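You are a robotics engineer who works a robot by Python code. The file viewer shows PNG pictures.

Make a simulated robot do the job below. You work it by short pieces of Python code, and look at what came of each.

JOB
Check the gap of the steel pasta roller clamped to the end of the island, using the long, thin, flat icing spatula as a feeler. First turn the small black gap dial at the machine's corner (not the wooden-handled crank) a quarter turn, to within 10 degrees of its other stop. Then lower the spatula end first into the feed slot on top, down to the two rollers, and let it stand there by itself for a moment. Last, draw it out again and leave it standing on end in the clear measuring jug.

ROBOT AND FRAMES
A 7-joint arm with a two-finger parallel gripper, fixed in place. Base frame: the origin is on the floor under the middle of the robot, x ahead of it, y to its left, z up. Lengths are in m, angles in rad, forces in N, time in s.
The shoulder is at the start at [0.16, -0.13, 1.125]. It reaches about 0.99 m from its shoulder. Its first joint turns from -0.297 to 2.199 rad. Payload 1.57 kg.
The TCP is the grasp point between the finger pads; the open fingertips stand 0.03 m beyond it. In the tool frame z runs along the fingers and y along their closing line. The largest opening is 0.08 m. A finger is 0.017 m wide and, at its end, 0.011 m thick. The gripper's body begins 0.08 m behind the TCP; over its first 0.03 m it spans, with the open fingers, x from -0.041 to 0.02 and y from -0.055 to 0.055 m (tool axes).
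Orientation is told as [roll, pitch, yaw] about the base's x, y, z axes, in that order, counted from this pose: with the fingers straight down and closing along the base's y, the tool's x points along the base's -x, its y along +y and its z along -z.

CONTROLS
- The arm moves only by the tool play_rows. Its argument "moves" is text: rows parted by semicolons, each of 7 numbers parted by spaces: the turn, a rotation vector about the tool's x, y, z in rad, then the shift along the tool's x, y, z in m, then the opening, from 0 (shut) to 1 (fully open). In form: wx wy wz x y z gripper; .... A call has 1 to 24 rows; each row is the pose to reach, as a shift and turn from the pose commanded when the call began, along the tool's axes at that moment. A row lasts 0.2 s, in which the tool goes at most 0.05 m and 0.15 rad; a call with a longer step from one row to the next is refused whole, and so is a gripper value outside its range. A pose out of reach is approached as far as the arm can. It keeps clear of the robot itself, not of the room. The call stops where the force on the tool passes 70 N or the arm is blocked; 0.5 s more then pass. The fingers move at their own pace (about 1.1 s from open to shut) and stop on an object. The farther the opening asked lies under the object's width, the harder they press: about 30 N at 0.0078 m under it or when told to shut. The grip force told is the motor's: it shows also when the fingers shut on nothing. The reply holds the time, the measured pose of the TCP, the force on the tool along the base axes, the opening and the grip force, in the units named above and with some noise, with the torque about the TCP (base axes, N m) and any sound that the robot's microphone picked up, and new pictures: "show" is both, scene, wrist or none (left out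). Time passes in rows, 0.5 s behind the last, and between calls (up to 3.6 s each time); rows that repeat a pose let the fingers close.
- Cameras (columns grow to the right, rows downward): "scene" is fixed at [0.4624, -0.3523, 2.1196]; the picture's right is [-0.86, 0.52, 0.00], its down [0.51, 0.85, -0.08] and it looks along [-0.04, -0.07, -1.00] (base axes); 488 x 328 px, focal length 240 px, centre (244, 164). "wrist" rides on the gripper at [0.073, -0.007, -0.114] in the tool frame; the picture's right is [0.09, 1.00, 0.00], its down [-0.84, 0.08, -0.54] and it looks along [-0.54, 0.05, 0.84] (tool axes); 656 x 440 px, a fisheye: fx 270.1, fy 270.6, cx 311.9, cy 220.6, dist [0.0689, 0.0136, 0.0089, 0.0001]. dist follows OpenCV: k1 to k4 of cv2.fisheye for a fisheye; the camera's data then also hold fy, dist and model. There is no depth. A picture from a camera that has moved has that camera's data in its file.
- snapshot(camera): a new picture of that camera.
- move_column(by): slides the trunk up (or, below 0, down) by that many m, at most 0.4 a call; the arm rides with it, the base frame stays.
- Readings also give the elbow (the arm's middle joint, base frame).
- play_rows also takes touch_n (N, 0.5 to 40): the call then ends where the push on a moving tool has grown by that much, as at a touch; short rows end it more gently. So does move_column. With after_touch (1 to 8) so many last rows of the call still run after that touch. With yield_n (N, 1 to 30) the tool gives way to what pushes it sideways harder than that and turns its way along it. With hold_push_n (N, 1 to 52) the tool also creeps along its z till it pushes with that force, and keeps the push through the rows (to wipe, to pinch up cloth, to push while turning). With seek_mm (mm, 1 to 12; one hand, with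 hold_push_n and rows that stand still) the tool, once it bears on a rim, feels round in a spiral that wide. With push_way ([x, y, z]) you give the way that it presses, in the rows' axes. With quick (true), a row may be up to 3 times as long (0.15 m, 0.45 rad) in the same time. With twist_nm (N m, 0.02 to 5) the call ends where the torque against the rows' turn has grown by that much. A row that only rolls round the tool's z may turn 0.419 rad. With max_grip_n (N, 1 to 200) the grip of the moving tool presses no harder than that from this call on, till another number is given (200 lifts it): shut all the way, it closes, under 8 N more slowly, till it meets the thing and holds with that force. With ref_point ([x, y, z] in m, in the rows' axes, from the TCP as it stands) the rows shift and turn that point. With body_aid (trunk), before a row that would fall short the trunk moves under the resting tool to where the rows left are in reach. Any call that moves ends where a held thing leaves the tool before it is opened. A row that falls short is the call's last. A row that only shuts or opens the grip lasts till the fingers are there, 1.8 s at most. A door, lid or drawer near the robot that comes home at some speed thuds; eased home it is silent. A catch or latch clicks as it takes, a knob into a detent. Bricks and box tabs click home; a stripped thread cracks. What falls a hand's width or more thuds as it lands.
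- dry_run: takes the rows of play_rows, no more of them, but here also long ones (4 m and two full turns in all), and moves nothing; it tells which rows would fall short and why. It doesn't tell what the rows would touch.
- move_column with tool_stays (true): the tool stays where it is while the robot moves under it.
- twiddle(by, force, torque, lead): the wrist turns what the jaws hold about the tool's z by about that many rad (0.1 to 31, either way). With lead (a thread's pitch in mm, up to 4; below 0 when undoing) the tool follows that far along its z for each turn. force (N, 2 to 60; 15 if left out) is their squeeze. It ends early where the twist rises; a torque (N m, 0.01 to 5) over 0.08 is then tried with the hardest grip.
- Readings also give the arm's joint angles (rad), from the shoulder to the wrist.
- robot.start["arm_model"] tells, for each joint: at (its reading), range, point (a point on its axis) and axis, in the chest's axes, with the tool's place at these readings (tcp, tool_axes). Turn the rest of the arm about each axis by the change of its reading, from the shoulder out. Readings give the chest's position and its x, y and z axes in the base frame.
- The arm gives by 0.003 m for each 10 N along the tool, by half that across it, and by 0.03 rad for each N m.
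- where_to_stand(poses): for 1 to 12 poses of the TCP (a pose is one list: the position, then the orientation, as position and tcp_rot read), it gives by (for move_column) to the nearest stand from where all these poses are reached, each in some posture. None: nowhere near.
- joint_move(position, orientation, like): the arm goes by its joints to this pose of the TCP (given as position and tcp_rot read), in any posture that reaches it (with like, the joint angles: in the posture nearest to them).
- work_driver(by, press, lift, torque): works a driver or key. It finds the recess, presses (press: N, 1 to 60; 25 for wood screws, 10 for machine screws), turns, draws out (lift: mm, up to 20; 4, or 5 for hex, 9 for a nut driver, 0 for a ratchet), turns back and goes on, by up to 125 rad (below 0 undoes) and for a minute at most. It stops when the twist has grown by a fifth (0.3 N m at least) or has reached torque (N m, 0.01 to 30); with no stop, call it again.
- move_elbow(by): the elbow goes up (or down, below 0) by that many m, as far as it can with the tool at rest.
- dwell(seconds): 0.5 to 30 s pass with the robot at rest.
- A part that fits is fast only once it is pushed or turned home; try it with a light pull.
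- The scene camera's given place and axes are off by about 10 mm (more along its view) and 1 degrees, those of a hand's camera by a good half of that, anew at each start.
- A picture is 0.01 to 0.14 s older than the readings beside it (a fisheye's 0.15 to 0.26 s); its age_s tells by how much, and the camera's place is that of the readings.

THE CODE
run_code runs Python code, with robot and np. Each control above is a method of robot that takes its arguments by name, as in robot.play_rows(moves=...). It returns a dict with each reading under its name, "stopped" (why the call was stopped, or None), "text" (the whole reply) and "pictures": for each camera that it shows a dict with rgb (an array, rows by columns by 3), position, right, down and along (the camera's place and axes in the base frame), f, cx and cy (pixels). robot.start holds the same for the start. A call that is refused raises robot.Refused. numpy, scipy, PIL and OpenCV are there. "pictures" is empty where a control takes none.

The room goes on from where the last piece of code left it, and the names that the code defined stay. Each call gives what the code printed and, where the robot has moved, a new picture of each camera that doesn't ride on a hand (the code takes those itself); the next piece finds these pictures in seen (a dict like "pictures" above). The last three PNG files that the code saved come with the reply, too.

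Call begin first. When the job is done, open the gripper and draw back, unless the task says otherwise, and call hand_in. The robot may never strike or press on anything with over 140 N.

Request:
begin()

```text
The code runs in /workdir/runs/start0.
time: 0.0
position: [0.7085, -0.036, 1.2472]
tcp_rot: [0.001, 0.0, -0.002]
ft_force: [0.3, 0.2, 0.6]
torque: [0.0, -0.02, 0.02]
grip_width: 0.0801
grip_force: 0.1
joint angles: [-0.173, 0.414, -0.003, 1.285, 0.0, 1.445, 0.169]
elbow: [0.3532, -0.097, 1.4771]
trunk travel left (down, up): [-0.7, 0.09]
chest position: [0.1601, 0.0006, 1.1239]
chest axes: [[1.0, -0.0002, -0.0005], [0.0002, 1.0, -0.0003], [0.0005, 0.0003, 1.0]]
at 0 s; pictures: scene
```

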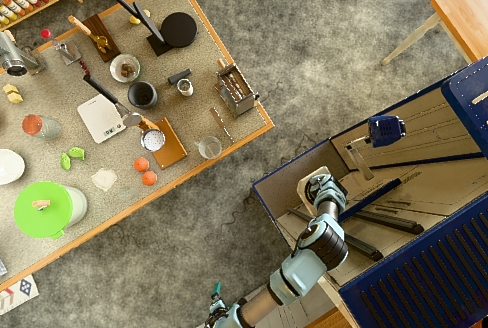

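```python
import numpy as np, cv2, json
from PIL import Image
print({k:(v if k!='pictures' else None) for k,v in robot.start.items()})
s=robot.snapshot(camera='scene'); w=robot.snapshot(camera='wrist')
for r in (s,w):
    for k,p in r['pictures'].items():
        print(k,{a:b for a,b in p.items() if a!='rgb'})
S=s['pictures']['scene']; W=w['pictures']['wrist']
Image.fromarray(S['rgb']).resize((488*3,328*3),Image.LANCZOS).save('s.png')
Image.fromarray(S['rgb'][40:190,170:300]).resize((130*7,150*7),Image.LANCZOS).save('s2.png')
Image.fromarray(W['rgb']).resize((656*2,440*2),Image.LANCZOS).save('w.png')
```

```text
{'stopped': None, 'text': 'time: 0.0\nposition: [0.7085, -0.036, 1.2472]\ntcp_rot: [0.001, 0.0, -0.002]\nft_force: [0.3, 0.2, 0.6]\ntorque: [0.0, -0.02, 0.02]\ngrip_width: 0.0801\ngrip_force: 0.1\njoint angles: [-0.173, 0.414, -0.003, 1.285, 0.0, 1.445, 0.169]\nelbow: [0.3532, -0.097, 1.4771]\ntrunk travel left (down, up): [-0.7, 0.09]\nchest position: [0.1601, 0.0006, 1.1239]\nchest axes: [[1.0, -0.0002, -0.0005], [0.0002, 1.0, -0.0003], [0.0005, 0.0003, 1.0]]', 'time': 0.0, 'position': [0.7085, -0.036, 1.2472], 'tcp_rot': [0.001, 0.0, -0.002], 'ft_force': [0.3, 0.2, 0.6], 'torque': [0.0, -0.02, 0.02], 'grip_width': 0.0801, 'grip_force': 0.1, 'joint angles': [-0.173, 0.414, -0.003, 1.285, 0.0, 1.445, 0.169], 'elbow': [0.3532, -0.097, 1.4771], 'trunk travel left (down, up)': [-0.7, 0.09], 'chest position': [0.1601, 0.0006, 1.1239], 'chest axes': [[1.0, -0.0002, -0.0005], [0.0002, 1.0, -0.0003], [0.0005, 0.0003, 1.0]], 'pictures': None, 'arm_model': {'at': [-0.17191, 0.41294, -0.00262, 1.28404, 0.00087, 1.44461, 0.16982], 'range': [[-0.2618, 2.16421], [-0.31416, 2.70526], [-2.56563, 2.56563], [0.03491, 2.56563], [-2.86234, 2.86234], [-2.00713, 2.00713], [-3.00197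, 3.00197]], 'point': [[-0.0006, -0.1303, -0.0996], [-0.0006, -0.1303, 0.0004], [0.0471, -0.122, 0.1112], [0.1937, -0.0967, 0.3538], [0.3103, -0.0768, 0.3783], [0.5478, -0.0361, 0.3479], [0.5479, -0.0361, 0.2779]], 'axis': [[0.0005, 0.0003, -1.0], [-0.1711, 0.9853, 0.0002], [0.3948, 0.0684, 0.9162], [-0.1687, 0.9857, -0.0009], [0.9779, 0.1673, -0.1251], [-0.1686, 0.9857, 0.0], [0.0006, 0.0001, -1.0]], 'slides': [False, False, False, False, False, False, False], 'tcp': [0.548, -0.0361, 0.1229], 'tool_axes': [[-1.0, 0.0004, -0.0006], [0.0004, 1.0, 0.0001], [0.0006, 0.0001, -1.0]]}}
scene {'position': array([ 0.4624, -0.3523,  2.1196]), 'right': array([-0.857 ,  0.5153,  0.    ]), 'down': array([ 0.5137,  0.8542, -0.08  ]), 'along': array([-0.0412, -0.0685, -0.9968]), 'f': 239.7, 'cx': 244.0, 'cy': 164.0, 'age_s': 0.073}
wrist {'position': array([ 0.6362, -0.0429,  1.3601]), 'right': array([-0.0909,  0.9959, -0.0017]), 'down': array([0.8375, 0.0773, 0.541 ]), 'along': array([ 0.5389,  0.0477, -0.841 ]), 'f': 270.1, 'cx': 311.9, 'cy': 220.6, 'fy': 270.6, 'dist': array([0.0689, 0.0136, 0.0089, 0.0001]), 'model': 'fisheye', 'age_s': 0.221}
at 0 s; pictures: s.png, s2.png, w.png
```

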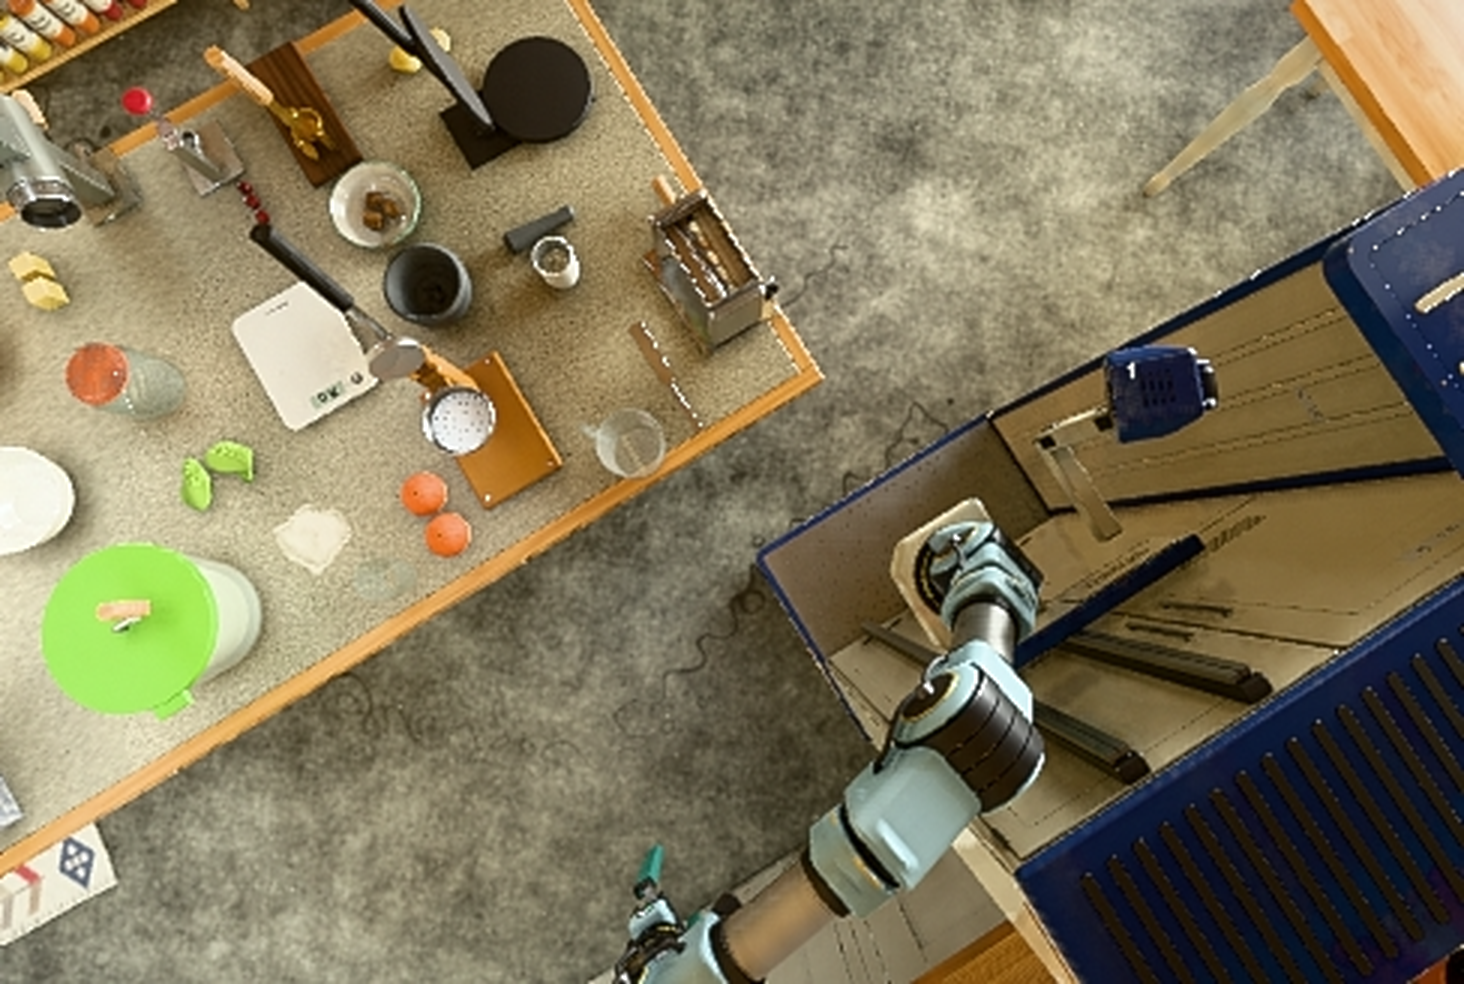

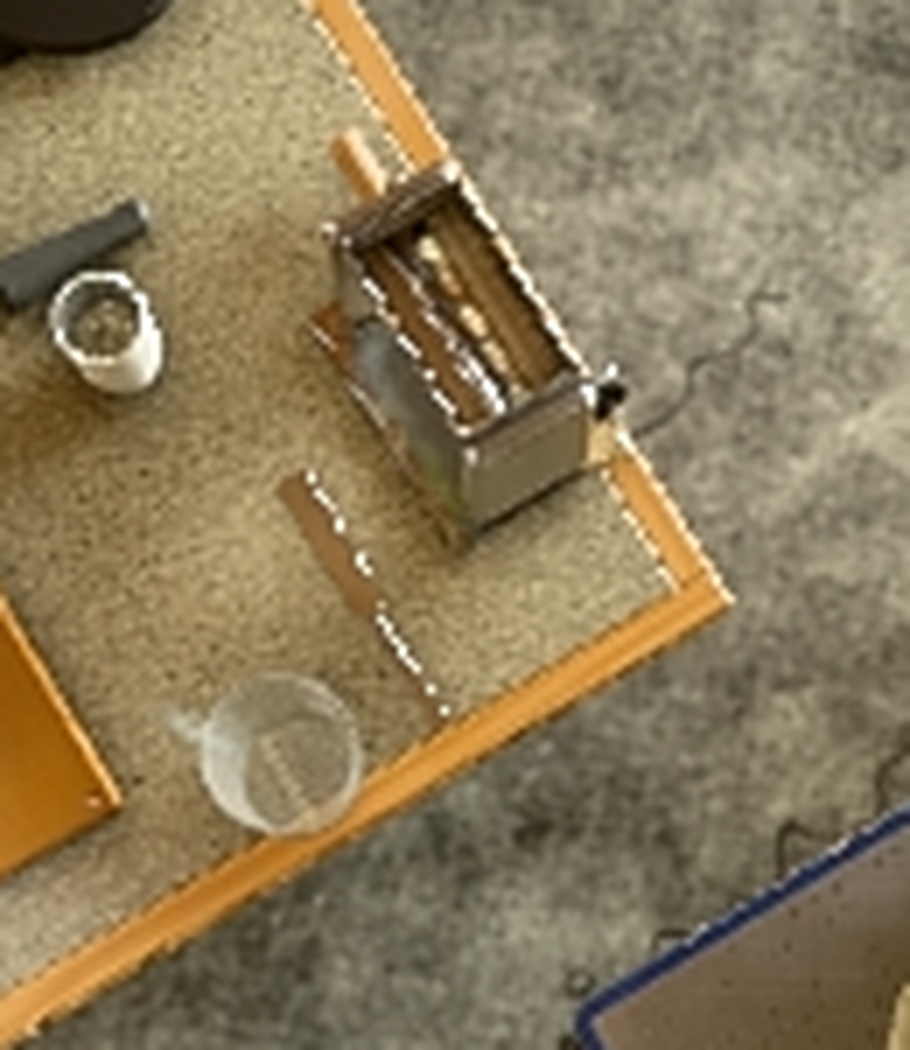

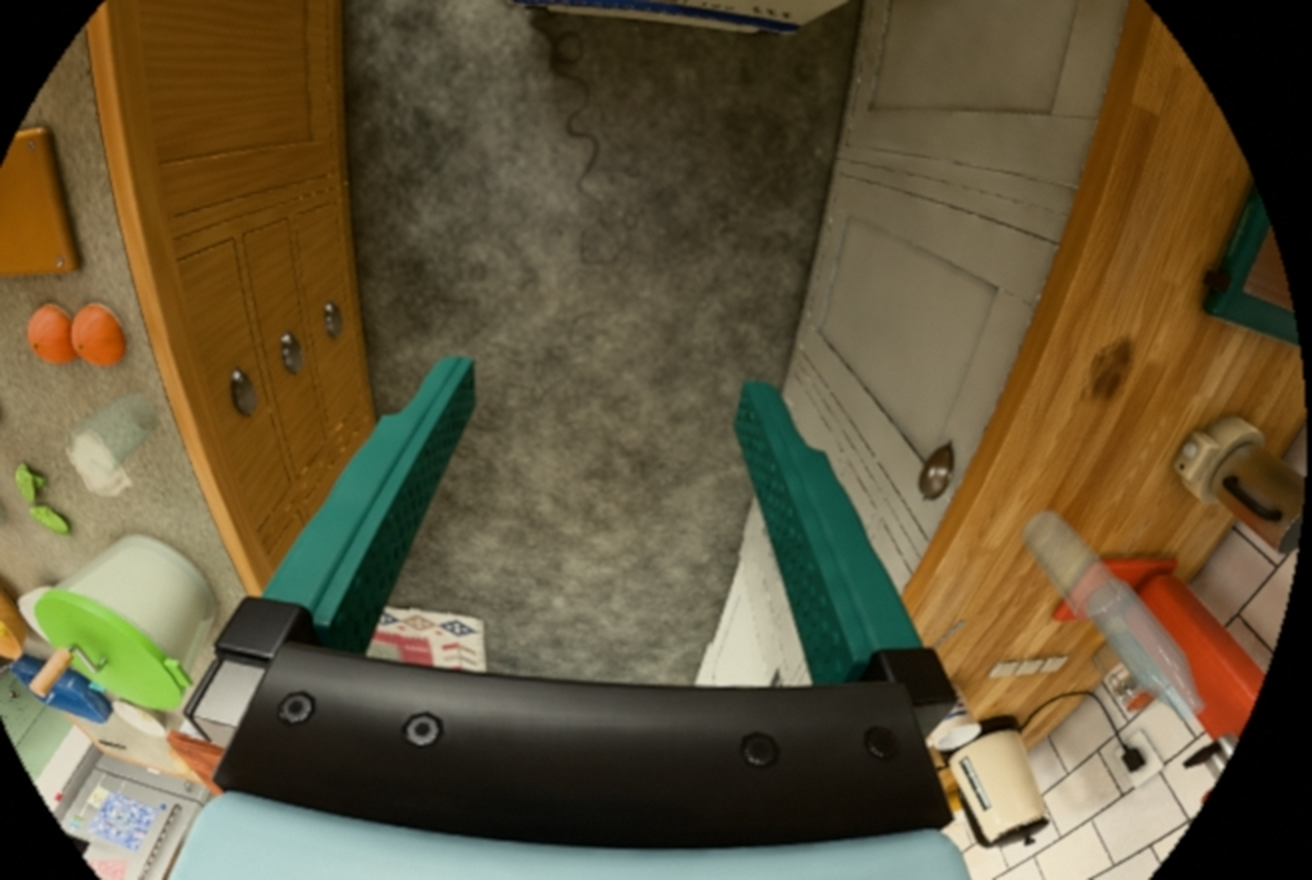

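```python
from scipy.spatial.transform import Rotation as Rot, Slerp
R0=np.diag([-1.,1.,-1.])
def rpy2R(r): return Rot.from_euler('xyz',r).as_matrix()@R0
def R2rpy(R): return Rot.from_matrix(R@R0.T).as_euler('xyz')
def ray(p,u,v):
    x=(u-p['cx'])/p['f']; y=(v-p['cy'])/p.get('fy',p['f'])
    if p.get('model')=='fisheye':
        td=np.hypot(x,y); t=td; k=p['dist']
        for _ in range(30):
            f=t*(1+k[0]*t**2+k[1]*t**4+k[2]*t**6+k[3]*t**8)-td
            t-=f/(1+3*k[0]*t**2+5*k[1]*t**4+7*k[2]*t**6+9*k[3]*t**8)
        s=np.sin(t)/td if td>1e-9 else 1
        d=x*s*p['right']+y*s*p['down']+np.cos(t)*p['along']
    else: d=x*p['right']+y*p['down']+p['along']
    return d/np.linalg.norm(d)
def atz(p,u,v,z):
    d=ray(p,u,v); return p['position']+d*(z-p['position'][2])/d[2]
def proj(p,X):
    X=np.asarray(X,float); d=X-p['position']
    x=d@p['right'];y=d@p['down'];z=d@p['along']
    if p.get('model')=='fisheye':
        r=np.hypot(x,y); t=np.arctan2(r,z); k=p['dist']
        td=t*(1+k[0]*t**2+k[1]*t**4+k[2]*t**6+k[3]*t**8)
        s=td/np.maximum(r,1e-12)
        return np.stack([p['cx']+p['f']*x*s,p['cy']+p['fy']*y*s],-1)
    return np.stack([p['cx']+p['f']*x/z,p['cy']+p['f']*y/z],-1)
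def tri(obs):
    A=np.zeros((3,3));b=np.zeros(3)
    for p,u,v in obs:
        d=ray(p,u,v);M=np.eye(3)-np.outer(d,d);A+=M;b+=M@p['position']
    X=np.linalg.solve(A,b)
    return X,[np.round(proj(p,X)-[u,v],1) for p,u,v in obs]
for n,(u,v),z in [('mach',(236,87),1.02),('dial',(257,97),1.02),('sp1',(212,109),.9),('sp2',(233,141),.9),('jug',(210,147),1.0),('corner',(274,125),.9),('juicer',(153,140),1.1),('lever',(87,78),1.3),('cup',(185,86),1.0)]:
    print(n,atz(S,u,v,z).round(3))
cur={'p':np.array(robot.start['position']),'R':rpy2R(robot.start['tcp_rot']),'g':1.0}
def mkrows(way,p0=None,R0_=None,step=0.04,astep=0.12):
    p0=cur['p'] if p0 is None else p0; Rb=cur['R'] if R0_ is None else R0_
    rows=[];pa,Ra=p0,Rb
    for (p,R,g) in way:
        p=np.asarray(p,float)
        rv=Rot.from_matrix(Ra.T@R).as_rotvec()
        n=max(1,int(np.ceil(max(np.linalg.norm(p-pa)/step,np.linalg.norm(rv)/astep)-1e-9)))
        for i in range(1,n+1):
            pi=pa+(p-pa)*i/n; Ri=Ra@Rot.from_rotvec(rv*i/n).as_matrix()
            rows.append((pi,Ri,g))
        pa,Ra=p,R
    return rows
def fmt(rows,p0,Rb):
    return '; '.join(' '.join('%.5f'%x for x in [*Rot.from_matrix(Rb.T@R).as_rotvec(),*(Rb.T@(p-p0)),g]) for p,R,g in rows)
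def dry(way):
    rows=[(np.asarray(p,float),R,g) for p,R,g in way]
    return robot.dry_run(moves=fmt(rows,cur['p'],cur['R']))['text']
Rv=rpy2R([0,0,-np.pi/2])
print(dry([([0.55,-0.35,1.27],rpy2R([0,0,-0.8]),1),([0.36,-0.62,1.25],Rv,1)]))
```

```text
mach [ 0.261 -0.76   1.02 ]
dial [ 0.201 -0.667  1.02 ]
sp1 [ 0.407 -0.768  0.9  ]
sp2 [ 0.399 -0.567  0.9  ]
jug [ 0.512 -0.581  1.   ]
corner [ 0.175 -0.53   0.9  ]
juicer [ 0.702 -0.713  1.1  ]
lever [ 0.747 -0.955  1.3  ]
cup [ 0.465 -0.898  1.   ]
every row is in reach
at 0 s; pictures: scene
```

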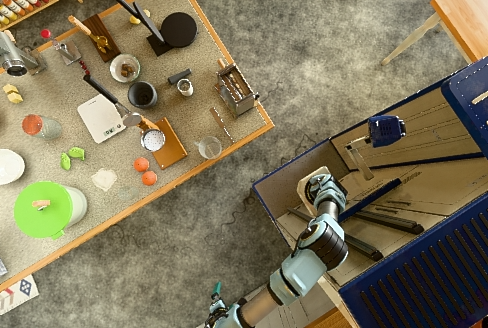

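```python
last=None
def play(rows,**kw):
    global last
    r=None
    for i in range(0,len(rows),24):
        ch=rows[i:i+24]
        r=robot.play_rows(moves=fmt(ch,cur['p'],cur['R']),**kw)
        last=r
        pm=np.array(r['position']); Rm=rpy2R(r['tcp_rot'])
        if r['stopped'] or np.linalg.norm(pm-ch[-1][0])>0.008:
            cur['p']=pm;cur['R']=Rm;cur['g']=ch[-1][2]
            print('STOP/short:',r['stopped'],'\n',r['text']);return r
        cur['p'],cur['R'],cur['g']=np.array(ch[-1][0]),ch[-1][1],ch[-1][2]
    return r
def st(r):
    print('t',r['time'],'p',r['position'],'rpy',r['tcp_rot'],'F',r['ft_force'],'T',r['torque'],'w',r['grip_width'],'gf',r['grip_force'],'q',r['joint angles'],'el',r['elbow'],'stop',r['stopped'], {k:v for k,v in r.items() if 'sound' in k or 'heard' in k})
def go(p=None,R=None,g=None,step=0.04,astep=0.12,**kw):
    p=cur['p'] if p is None else p; R=cur['R'] if R is None else R; g=cur['g'] if g is None else g
    r=play(mkrows([(p,R,g)],step=step,astep=astep),**kw); st(r); return r
P={}
def snap(name,sc=2,save=True):
    r=robot.snapshot(camera='wrist'); p=r['pictures']['wrist']; P[name]=p
    if save: Image.fromarray(p['rgb']).resize((656*sc,440*sc),Image.LANCZOS).save(name+'.png')
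    return p
def crop(p,box,sc,fn,gamma=1.0,grid=True):
    x0,y0,x1,y1=box
    a=p['rgb'][y0:y1,x0:x1]
    a=(255*(a/255.)**gamma).astype(np.uint8)
    a=cv2.resize(a,None,fx=sc,fy=sc,interpolation=cv2.INTER_CUBIC)
    if grid:
        for x in range((x0+9)//10*10,x1,10):
            X=int((x-x0+.5)*sc); cv2.line(a,(X,0),(X,8),(255,255,0),1)
            if x%20==0: cv2.putText(a,str(x),(X-12,20),0,0.4,(255,255,0),1)
        for y in range((y0+9)//10*10,y1,10):
            Y=int((y-y0+.5)*sc); cv2.line(a,(0,Y),(8,Y),(255,255,0),1)
            if y%20==0: cv2.putText(a,str(y),(10,Y+4),0,0.4,(255,255,0),1)
    Image.fromarray(a).save(fn); return a
go([0.55,-0.35,1.27],rpy2R([0,0,-0.8]))
go([0.36,-0.62,1.25],Rv)
robot.dwell(seconds=0.5)
snap('a1')
```

```text
t 2.4 p [0.5513, -0.3526, 1.2693] rpy [-0.001, -0.001, -0.8] F [-0.7, 0.0, -0.2] T [0.0, 0.0, -0.02] w 0.0801 gf 0.1 q [0.342, 0.133, -0.194, 1.618, 0.023, 1.391, 0.262] el [0.2452, -0.1696, 1.516] stop None {}
t 5.1 p [0.3634, -0.6175, 1.2493] rpy [-0.003, -0.005, -1.57] F [0.1, 0.0, 0.6] T [0.02, 0.02, -0.01] w 0.0801 gf 0.1 q [0.819, 0.365, -0.501, 1.398, 0.171, 1.419, 0.253] el [0.2664, -0.2693, 1.489] stop None {}
at 6 s; pictures: scene, a1.png
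```

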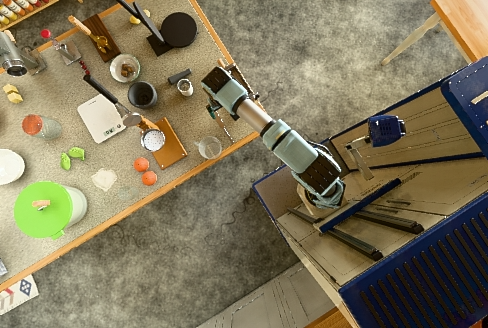

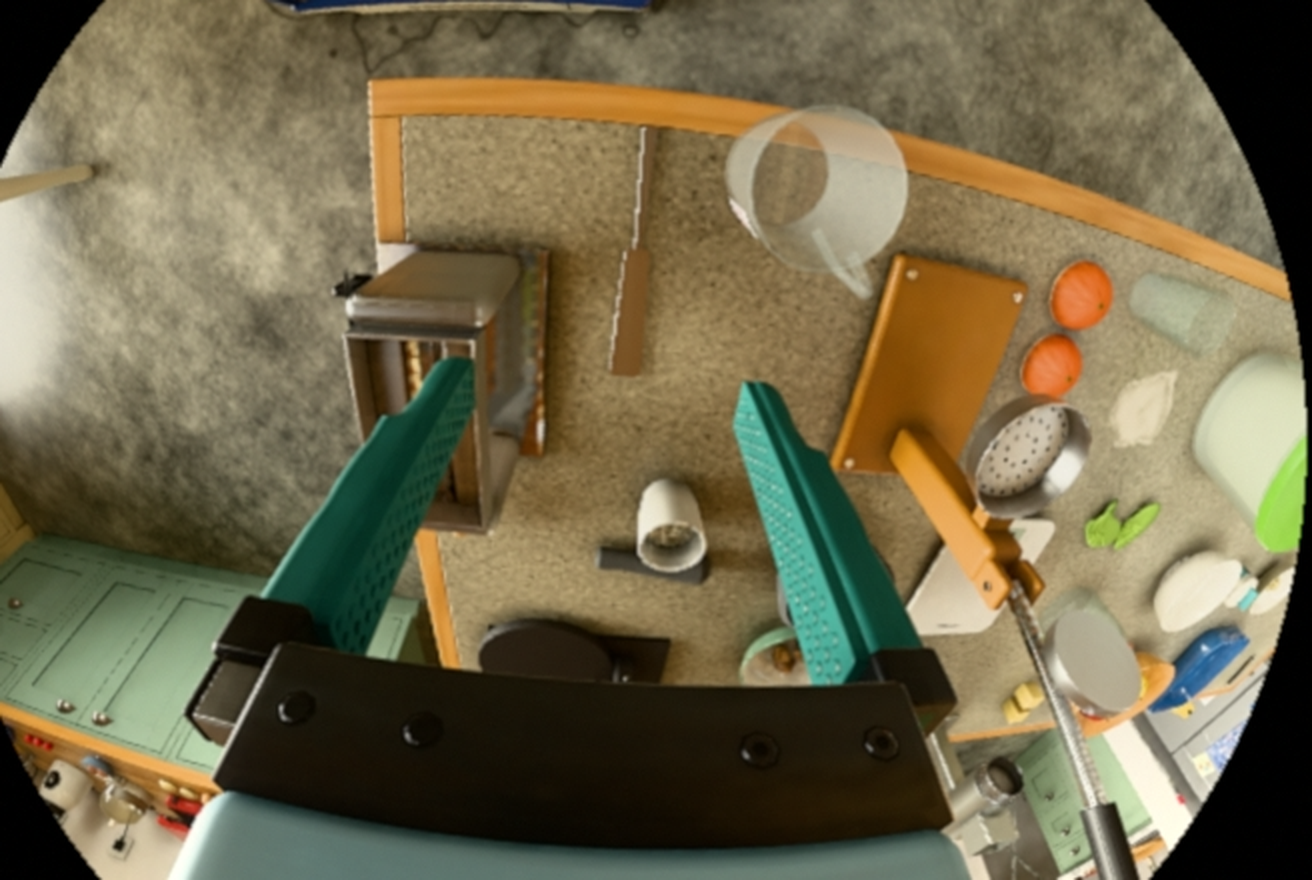

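```python
go([0.22,-0.62,1.20],Rv); robot.dwell(seconds=0.5); snap('a2')
go([0.22,-0.76,1.20],Rv); robot.dwell(seconds=0.5); snap('a3')
crop(P['a1'],(150,30,470,280),4,'c1.png')
```

```text
t 6.8 p [0.2231, -0.6191, 1.1988] rpy [0.001, -0.006, -1.568] F [0.6, 0.3, -0.8] T [-0.01, 0.02, -0.03] w 0.0801 gf 0.1 q [1.0, 0.297, -0.559, 1.641, 0.164, 1.248, -0.021] el [0.2234, -0.2666, 1.5023] stop None {}
t 8.6 p [0.2192, -0.7587, 1.1999] rpy [-0.003, -0.001, -1.569] F [-0.1, 0.1, -0.5] T [0.02, -0.03, -0.01] w 0.0801 gf 0.1 q [1.22, 0.677, -0.508, 1.045, 0.307, 1.487, -0.086] el [0.2404, -0.3956, 1.4183] stop None {}
at 9 s; pictures: scene, a2.png, a3.png, c1.png
```

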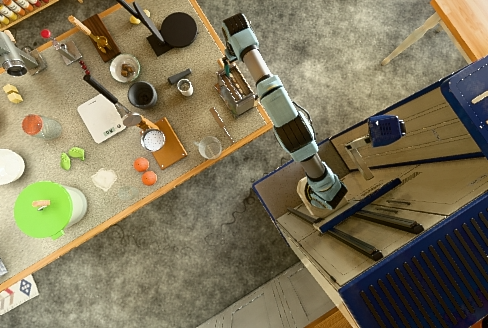

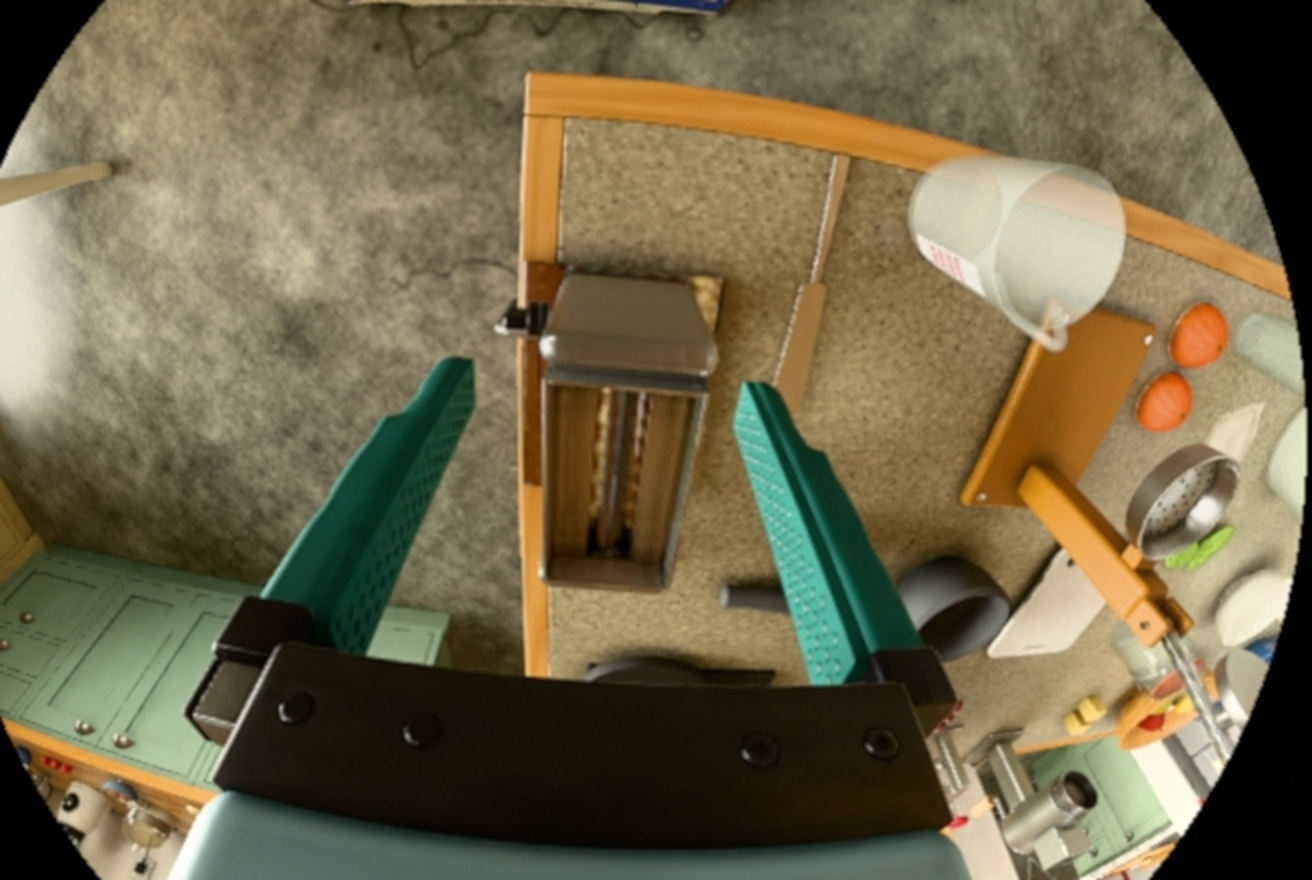

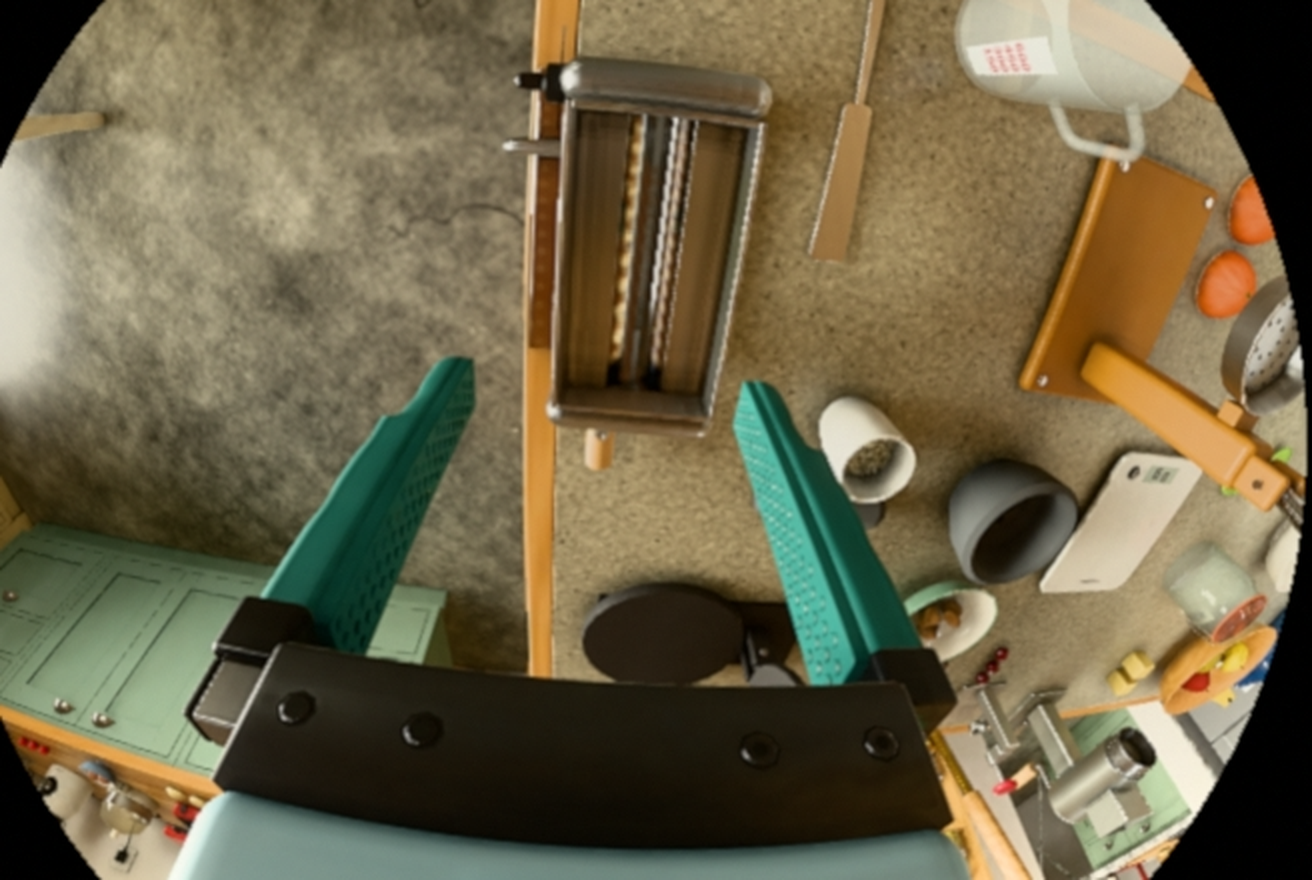

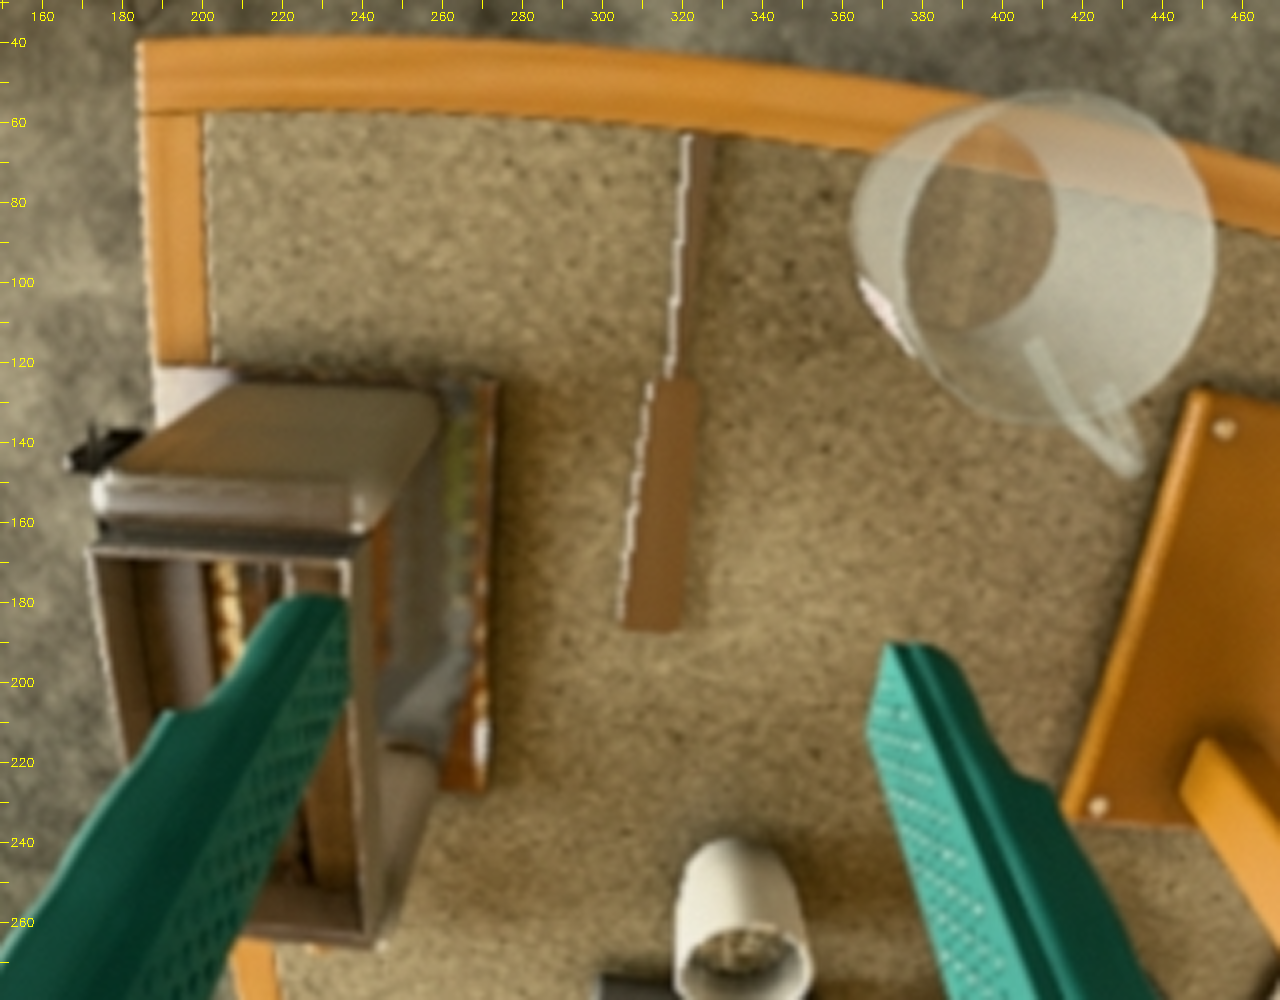

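```python
a1,a2,a3=P['a1'],P['a2'],P['a3']
def T(name,*obs):
    X,e=tri(obs); print(name,X.round(4),[tuple(x) for x in e]); return X
T('tablecorner',(a1,184.5,40),(a2,263,36))
T('inner corner',(a1,200,58),(a2,281,58))
T('screw1',(a1,455.5,136.5),(a2,574,169.5),(a3,604.5,101))
T('screw2',(a1,424,231),(a2,490.5,248),(a3,521,190))
T('sp neck',(a1,318,124),(a2,405.5,141),(a3,428,51.5))
T('sp end',(a1,312,187),(a3,413.5,130))
T('sp handle end',(a1,324,63),(a2,421,77.5))
T('hopper nl',(a1,172,167),(a2,272,190),(a3,283,52))
T('hopper nr',(a1,240,168),(a2,353,197),(a3,382,61))
T('dialtip',(a1,166,145),(a2,248,163),(a3,257,39))
crop(a2,(230,120,380,310),6,'c1.png',0.7)
crop(a3,(230,10,400,240),5,'c2.png',0.7)
```

```text
tablecorner [ 0.1451 -0.5165  0.8994] [(np.float64(-0.1), np.float64(-0.7)), (np.float64(-0.0), np.float64(0.8))]
inner corner [ 0.1725 -0.5464  0.9007] [(np.float64(-0.1), np.float64(-0.9)), (np.float64(-0.0), np.float64(1.0))]
screw1 [ 0.5638 -0.6201  1.0444] [(np.float64(9.2), np.float64(11.0)), (np.float64(-11.4), np.float64(9.1)), (np.float64(2.6), np.float64(-23.4))]
screw2 [ 0.6142 -0.829   0.9284] [(np.float64(0.3), np.float64(-0.9)), (np.float64(-0.4), np.float64(0.9)), (np.float64(0.1), np.float64(-0.0))]
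sp neck [ 0.3747 -0.6465  0.9069] [(np.float64(-0.3), np.float64(-0.9)), (np.float64(0.4), np.float64(0.5)), (np.float64(-0.2), np.float64(0.5))]
sp end [ 0.3759 -0.7636  0.9134] [(np.float64(-0.0), np.float64(-0.1)), (np.float64(0.0), np.float64(0.1))]
sp handle end [ 0.3747 -0.5468  0.9107] [(np.float64(0.0), np.float64(-0.6)), (np.float64(-0.1), np.float64(0.6))]
hopper nl [ 0.1866 -0.6785  1.0558] [(np.float64(0.1), np.float64(-0.7)), (np.float64(0.2), np.float64(0.8)), (np.float64(-0.4), np.float64(0.0))]
hopper nr [ 0.2759 -0.6778  1.0521] [(np.float64(-1.5), np.float64(0.0)), (np.float64(1.4), np.float64(-1.3)), (np.float64(0.2), np.float64(1.8))]
dialtip [ 0.153  -0.6662  1.008 ] [(np.float64(-1.2), np.float64(0.2)), (np.float64(2.3), np.float64(-1.0)), (np.float64(-1.2), np.float64(1.0))]
at 9 s; pictures: c1.png, c2.png
```

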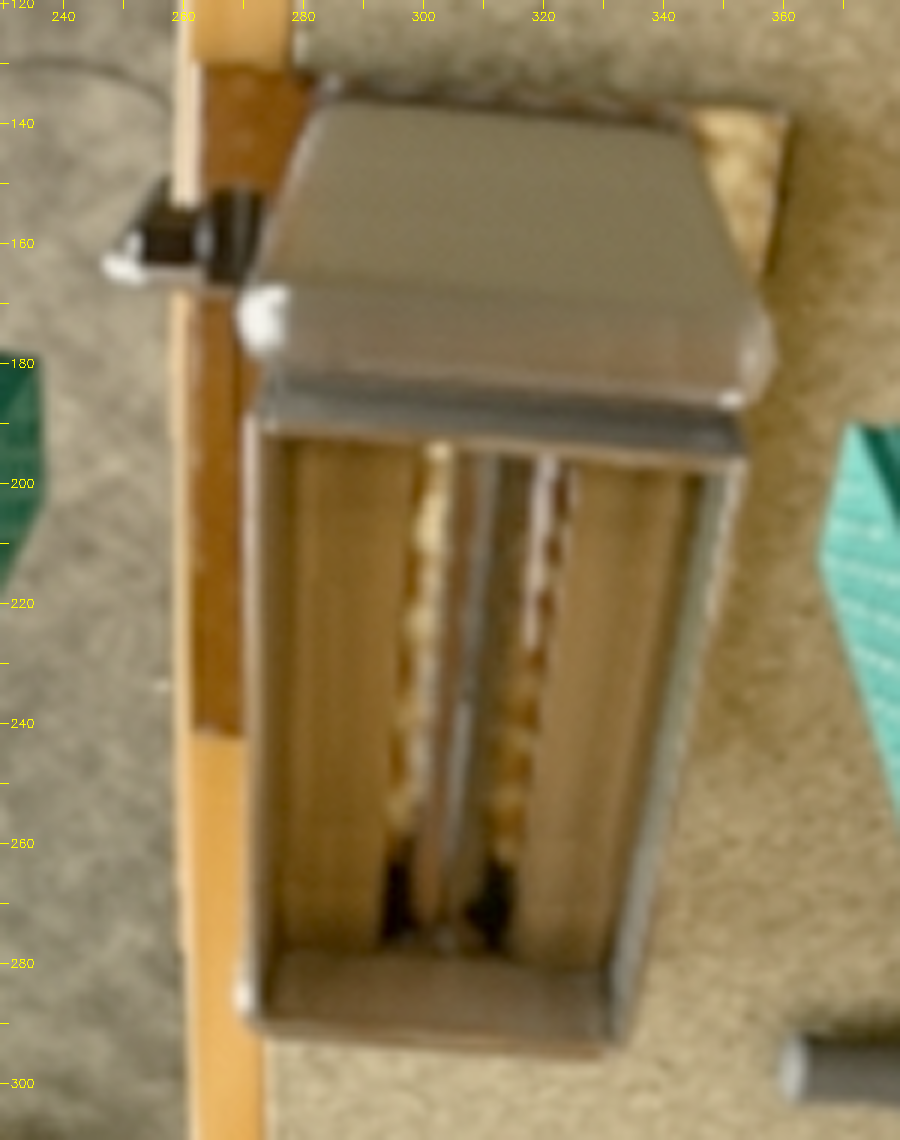

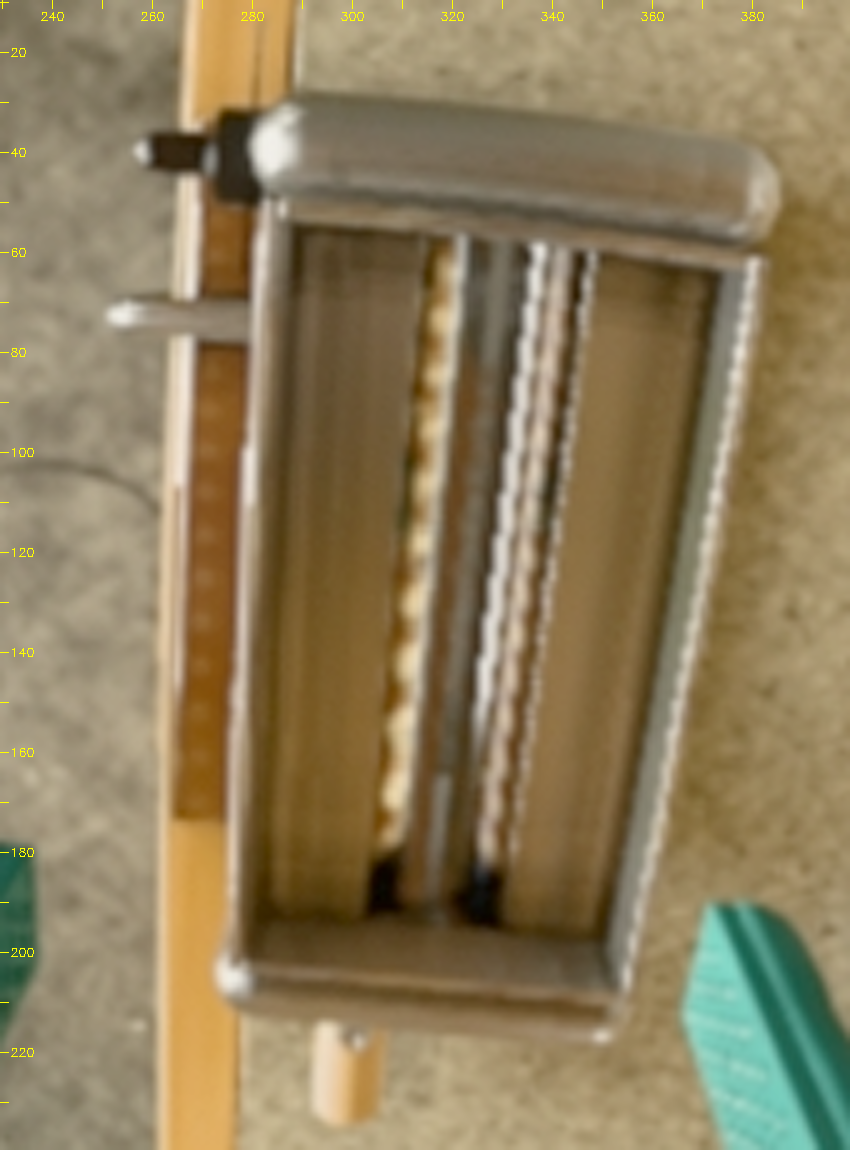

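```python
def Rxz(x,z):
    z=np.array(z,float);z/=np.linalg.norm(z);x=np.array(x,float);x-=z*(x@z);x/=np.linalg.norm(x)
    return np.stack([x,np.cross(z,x),z],1)
Rd=Rxz([0,0,1],[1,0,0])
def rollz(R,a): return R@Rot.from_rotvec([0,0,a]).as_matrix()
for a in (np.pi/2,-np.pi/2):
    print(a,dry([([0.05,-0.67,1.2],Rv,1),([0.05,-0.67,1.1],Rd,1),([0.14,-0.666,1.0],Rd,1),([0.14,-0.666,1.0],rollz(Rd,a),1)]))
am=robot.start['arm_model']
def fk(q,chest=None,allp=False):
    chest=np.array(last['chest position']) if chest is None else chest
    Rm=np.eye(3);t=np.zeros(3);pts=[]
    for i in range(7):
        ax=np.array(am['axis'][i]);pt=np.array(am['point'][i])
        pts.append(Rm@pt+t+chest)
        Ri=Rot.from_rotvec(ax/np.linalg.norm(ax)*(q[i]-am['at'][i])).as_matrix()
        t=Rm@(pt-Ri@pt)+t; Rm=Rm@Ri
    p=Rm@np.array(am['tcp'])+t+chest; R=Rm@np.array(am['tool_axes']).T
    return (p,R,pts) if allp else (p,R)
print(fk(last['joint angles']),last['position'])
print(last['text'])
```

```text
1.5707963267948966 would fall short: row 4 (row 4: joint 6, 7 at its end (1 is at the shoulder); short by 0.001 m and 1.396 rad; another posture of the arm reaches the last pose; with body_aid the robot looks for a place from which the rows are in reach)
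-1.5707963267948966 every row is in reach
(array([ 0.21802244, -0.75849682,  1.19949849]), array([[-1.34265455e-03,  9.99993682e-01, -3.31693282e-03],
       [ 9.99998925e-01,  1.33949553e-03, -9.36167684e-04],
       [-9.31758544e-04, -3.31842495e-03, -9.99994246e-01]])) [0.2192, -0.7587, 1.1999]
time: 8.6
position: [0.2192, -0.7587, 1.1999]
tcp_rot: [-0.003, -0.001, -1.569]
ft_force: [-0.1, 0.1, -0.5]
torque: [0.02, -0.03, -0.01]
grip_width: 0.0801
grip_force: 0.1
joint angles: [1.22, 0.677, -0.508, 1.045, 0.307, 1.487, -0.086]
elbow: [0.2404, -0.3956, 1.4183]
joints allow a turn about the tool's z of: [3.316, -3.142]
trunk travel left (down, up): [-0.7, 0.09]
chest position: [0.1601, -0.0006, 1.1238]
chest axes: [[1.0, 0.0002, -0.0003], [-0.0002, 1.0, 0.0006], [0.0003, -0.0006, 1.0]]
at 9 s; pictures: scene
```

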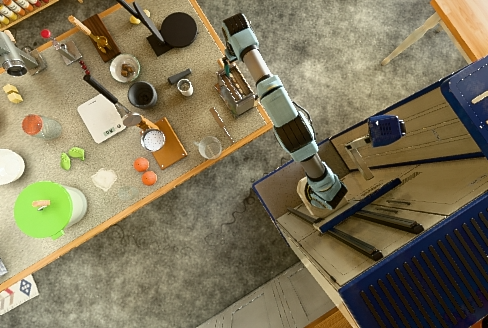

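```python
go([0.04,-0.67,1.2],Rv)
go([0.04,-0.67,1.12],Rd)
go([0.06,-0.666,1.0],Rd)
robot.dwell(seconds=0.5); snap('b1'); print(last['text'])
```

```text
t 10.7 p [0.0395, -0.6722, 1.2013] rpy [-0.001, -0.005, -1.569] F [-0.4, 0.3, -0.1] T [0.02, -0.04, 0.0] w 0.0801 gf 0.1 q [1.41, 0.459, -0.56, 1.41, 0.246, 1.335, -0.41] el [0.1736, -0.3384, 1.4699] stop None {}
t 14.6 p [0.0414, -0.6711, 1.1208] rpy [-0.537, 1.569, 2.602] F [0.3, 0.7, -0.3] T [-0.01, 0.01, 0.0] w 0.0801 gf 0.1 q [2.122, 0.939, -0.03, 1.361, 1.185, 1.997, 0.75] el [-0.0221, -0.4246, 1.3313] stop None {}
t 15.8 p [0.0596, -0.6665, 0.9984] rpy [1.657, 1.57, -1.482] F [0.5, 0.3, 0.2] T [-0.01, 0.0, -0.01] w 0.0801 gf 0.0 q [2.101, 1.126, -0.023, 1.372, 1.133, 1.901, 0.564] el [-0.0307, -0.4601, 1.262] stop None {}
time: 15.8
position: [0.0596, -0.6665, 0.9984]
tcp_rot: [1.657, 1.57, -1.482]
ft_force: [0.5, 0.3, 0.2]
torque: [-0.01, 0.0, -0.01]
grip_width: 0.0801
grip_force: 0.0
joint angles: [2.101, 1.126, -0.023, 1.372, 1.133, 1.901, 0.564]
elbow: [-0.0307, -0.4601, 1.262]
joints allow a turn about the tool's z of: [2.443, -3.491]
trunk travel left (down, up): [-0.7, 0.09]
chest position: [0.1591, -0.0001, 1.1241]
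chest axes: [[1.0, 0.0, 0.0001], [0.0, 1.0, 0.0006], [-0.0001, -0.0006, 1.0]]
at 16 s; pictures: scene, b1.png
```

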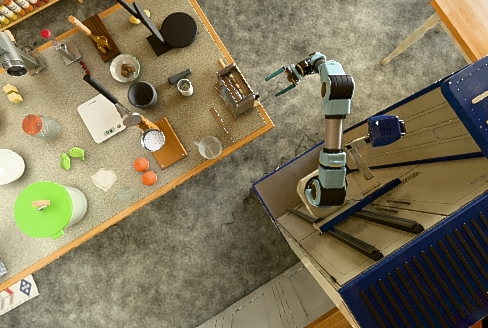

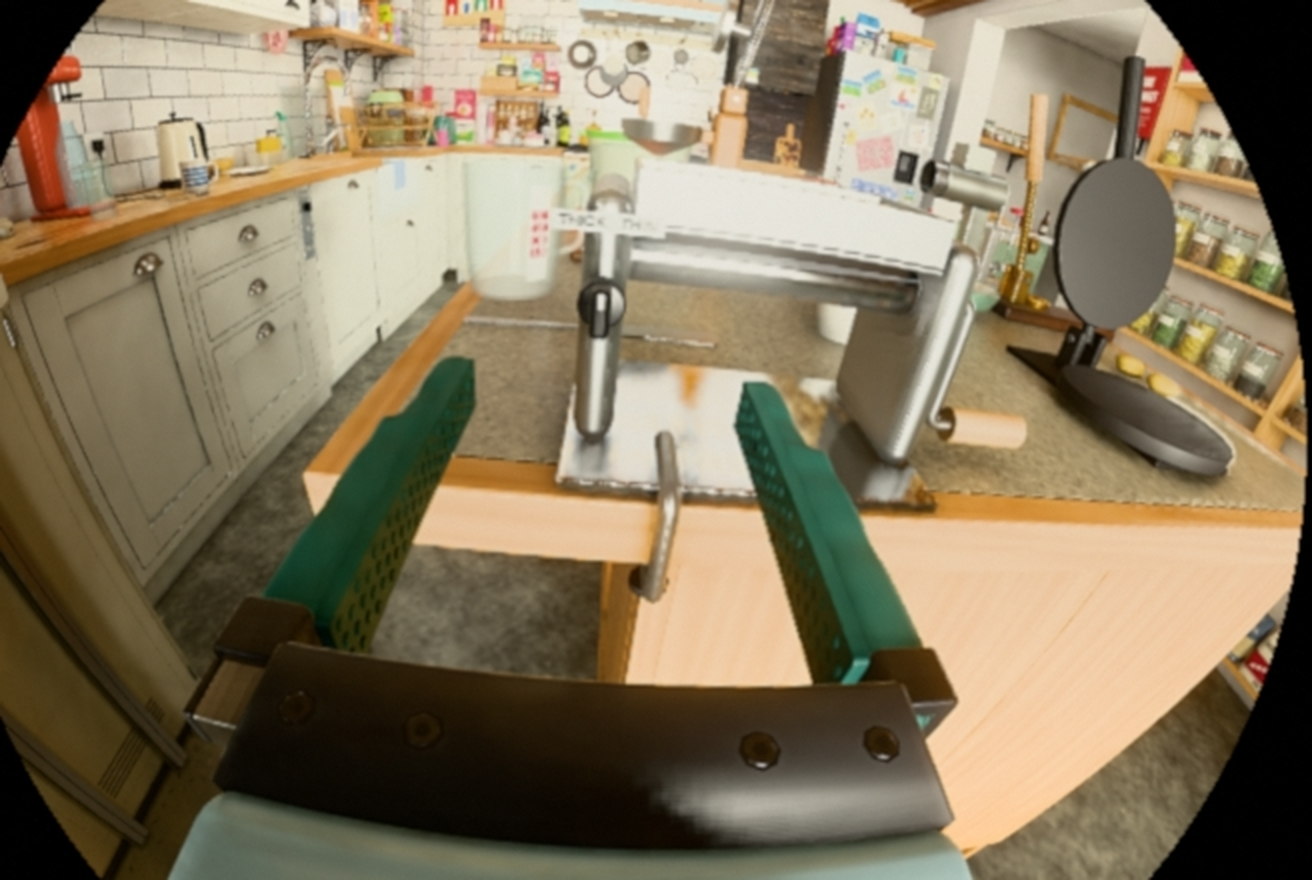

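```python
crop(P['b1'],(255,85,355,185),9,'c1.png',1.0)
go([0.105,-0.666,0.97],Rd); robot.dwell(seconds=0.5); snap('b2',save=False)
crop(P['b2'],(245,30,375,190),7,'c2.png',0.8)
go([0.105,-0.69,1.0],Rd); robot.dwell(seconds=0.5); snap('b3',save=False)
crop(P['b3'],(215,70,345,230),7,'c3.png',0.8)
```

```text
t 17.2 p [0.1058, -0.6652, 0.9694] rpy [0.706, 1.569, -2.435] F [-0.4, -0.2, 1.2] T [0.01, 0.02, 0.01] w 0.0801 gf 0.1 q [2.051, 1.147, -0.002, 1.442, 1.152, 1.815, 0.497] el [-0.0146, -0.4733, 1.2531] stop None {}
t 18.3 p [0.1064, -0.691, 1.0003] rpy [0.057, 1.568, -3.082] F [0.5, -0.4, 0.1] T [0.02, 0.0, 0.04] w 0.0801 gf 0.0 q [2.04, 1.121, 0.012, 1.374, 1.18, 1.833, 0.595] el [-0.0104, -0.4704, 1.2635] stop None {}
at 19 s; pictures: scene, c1.png, c2.png, c3.png
```

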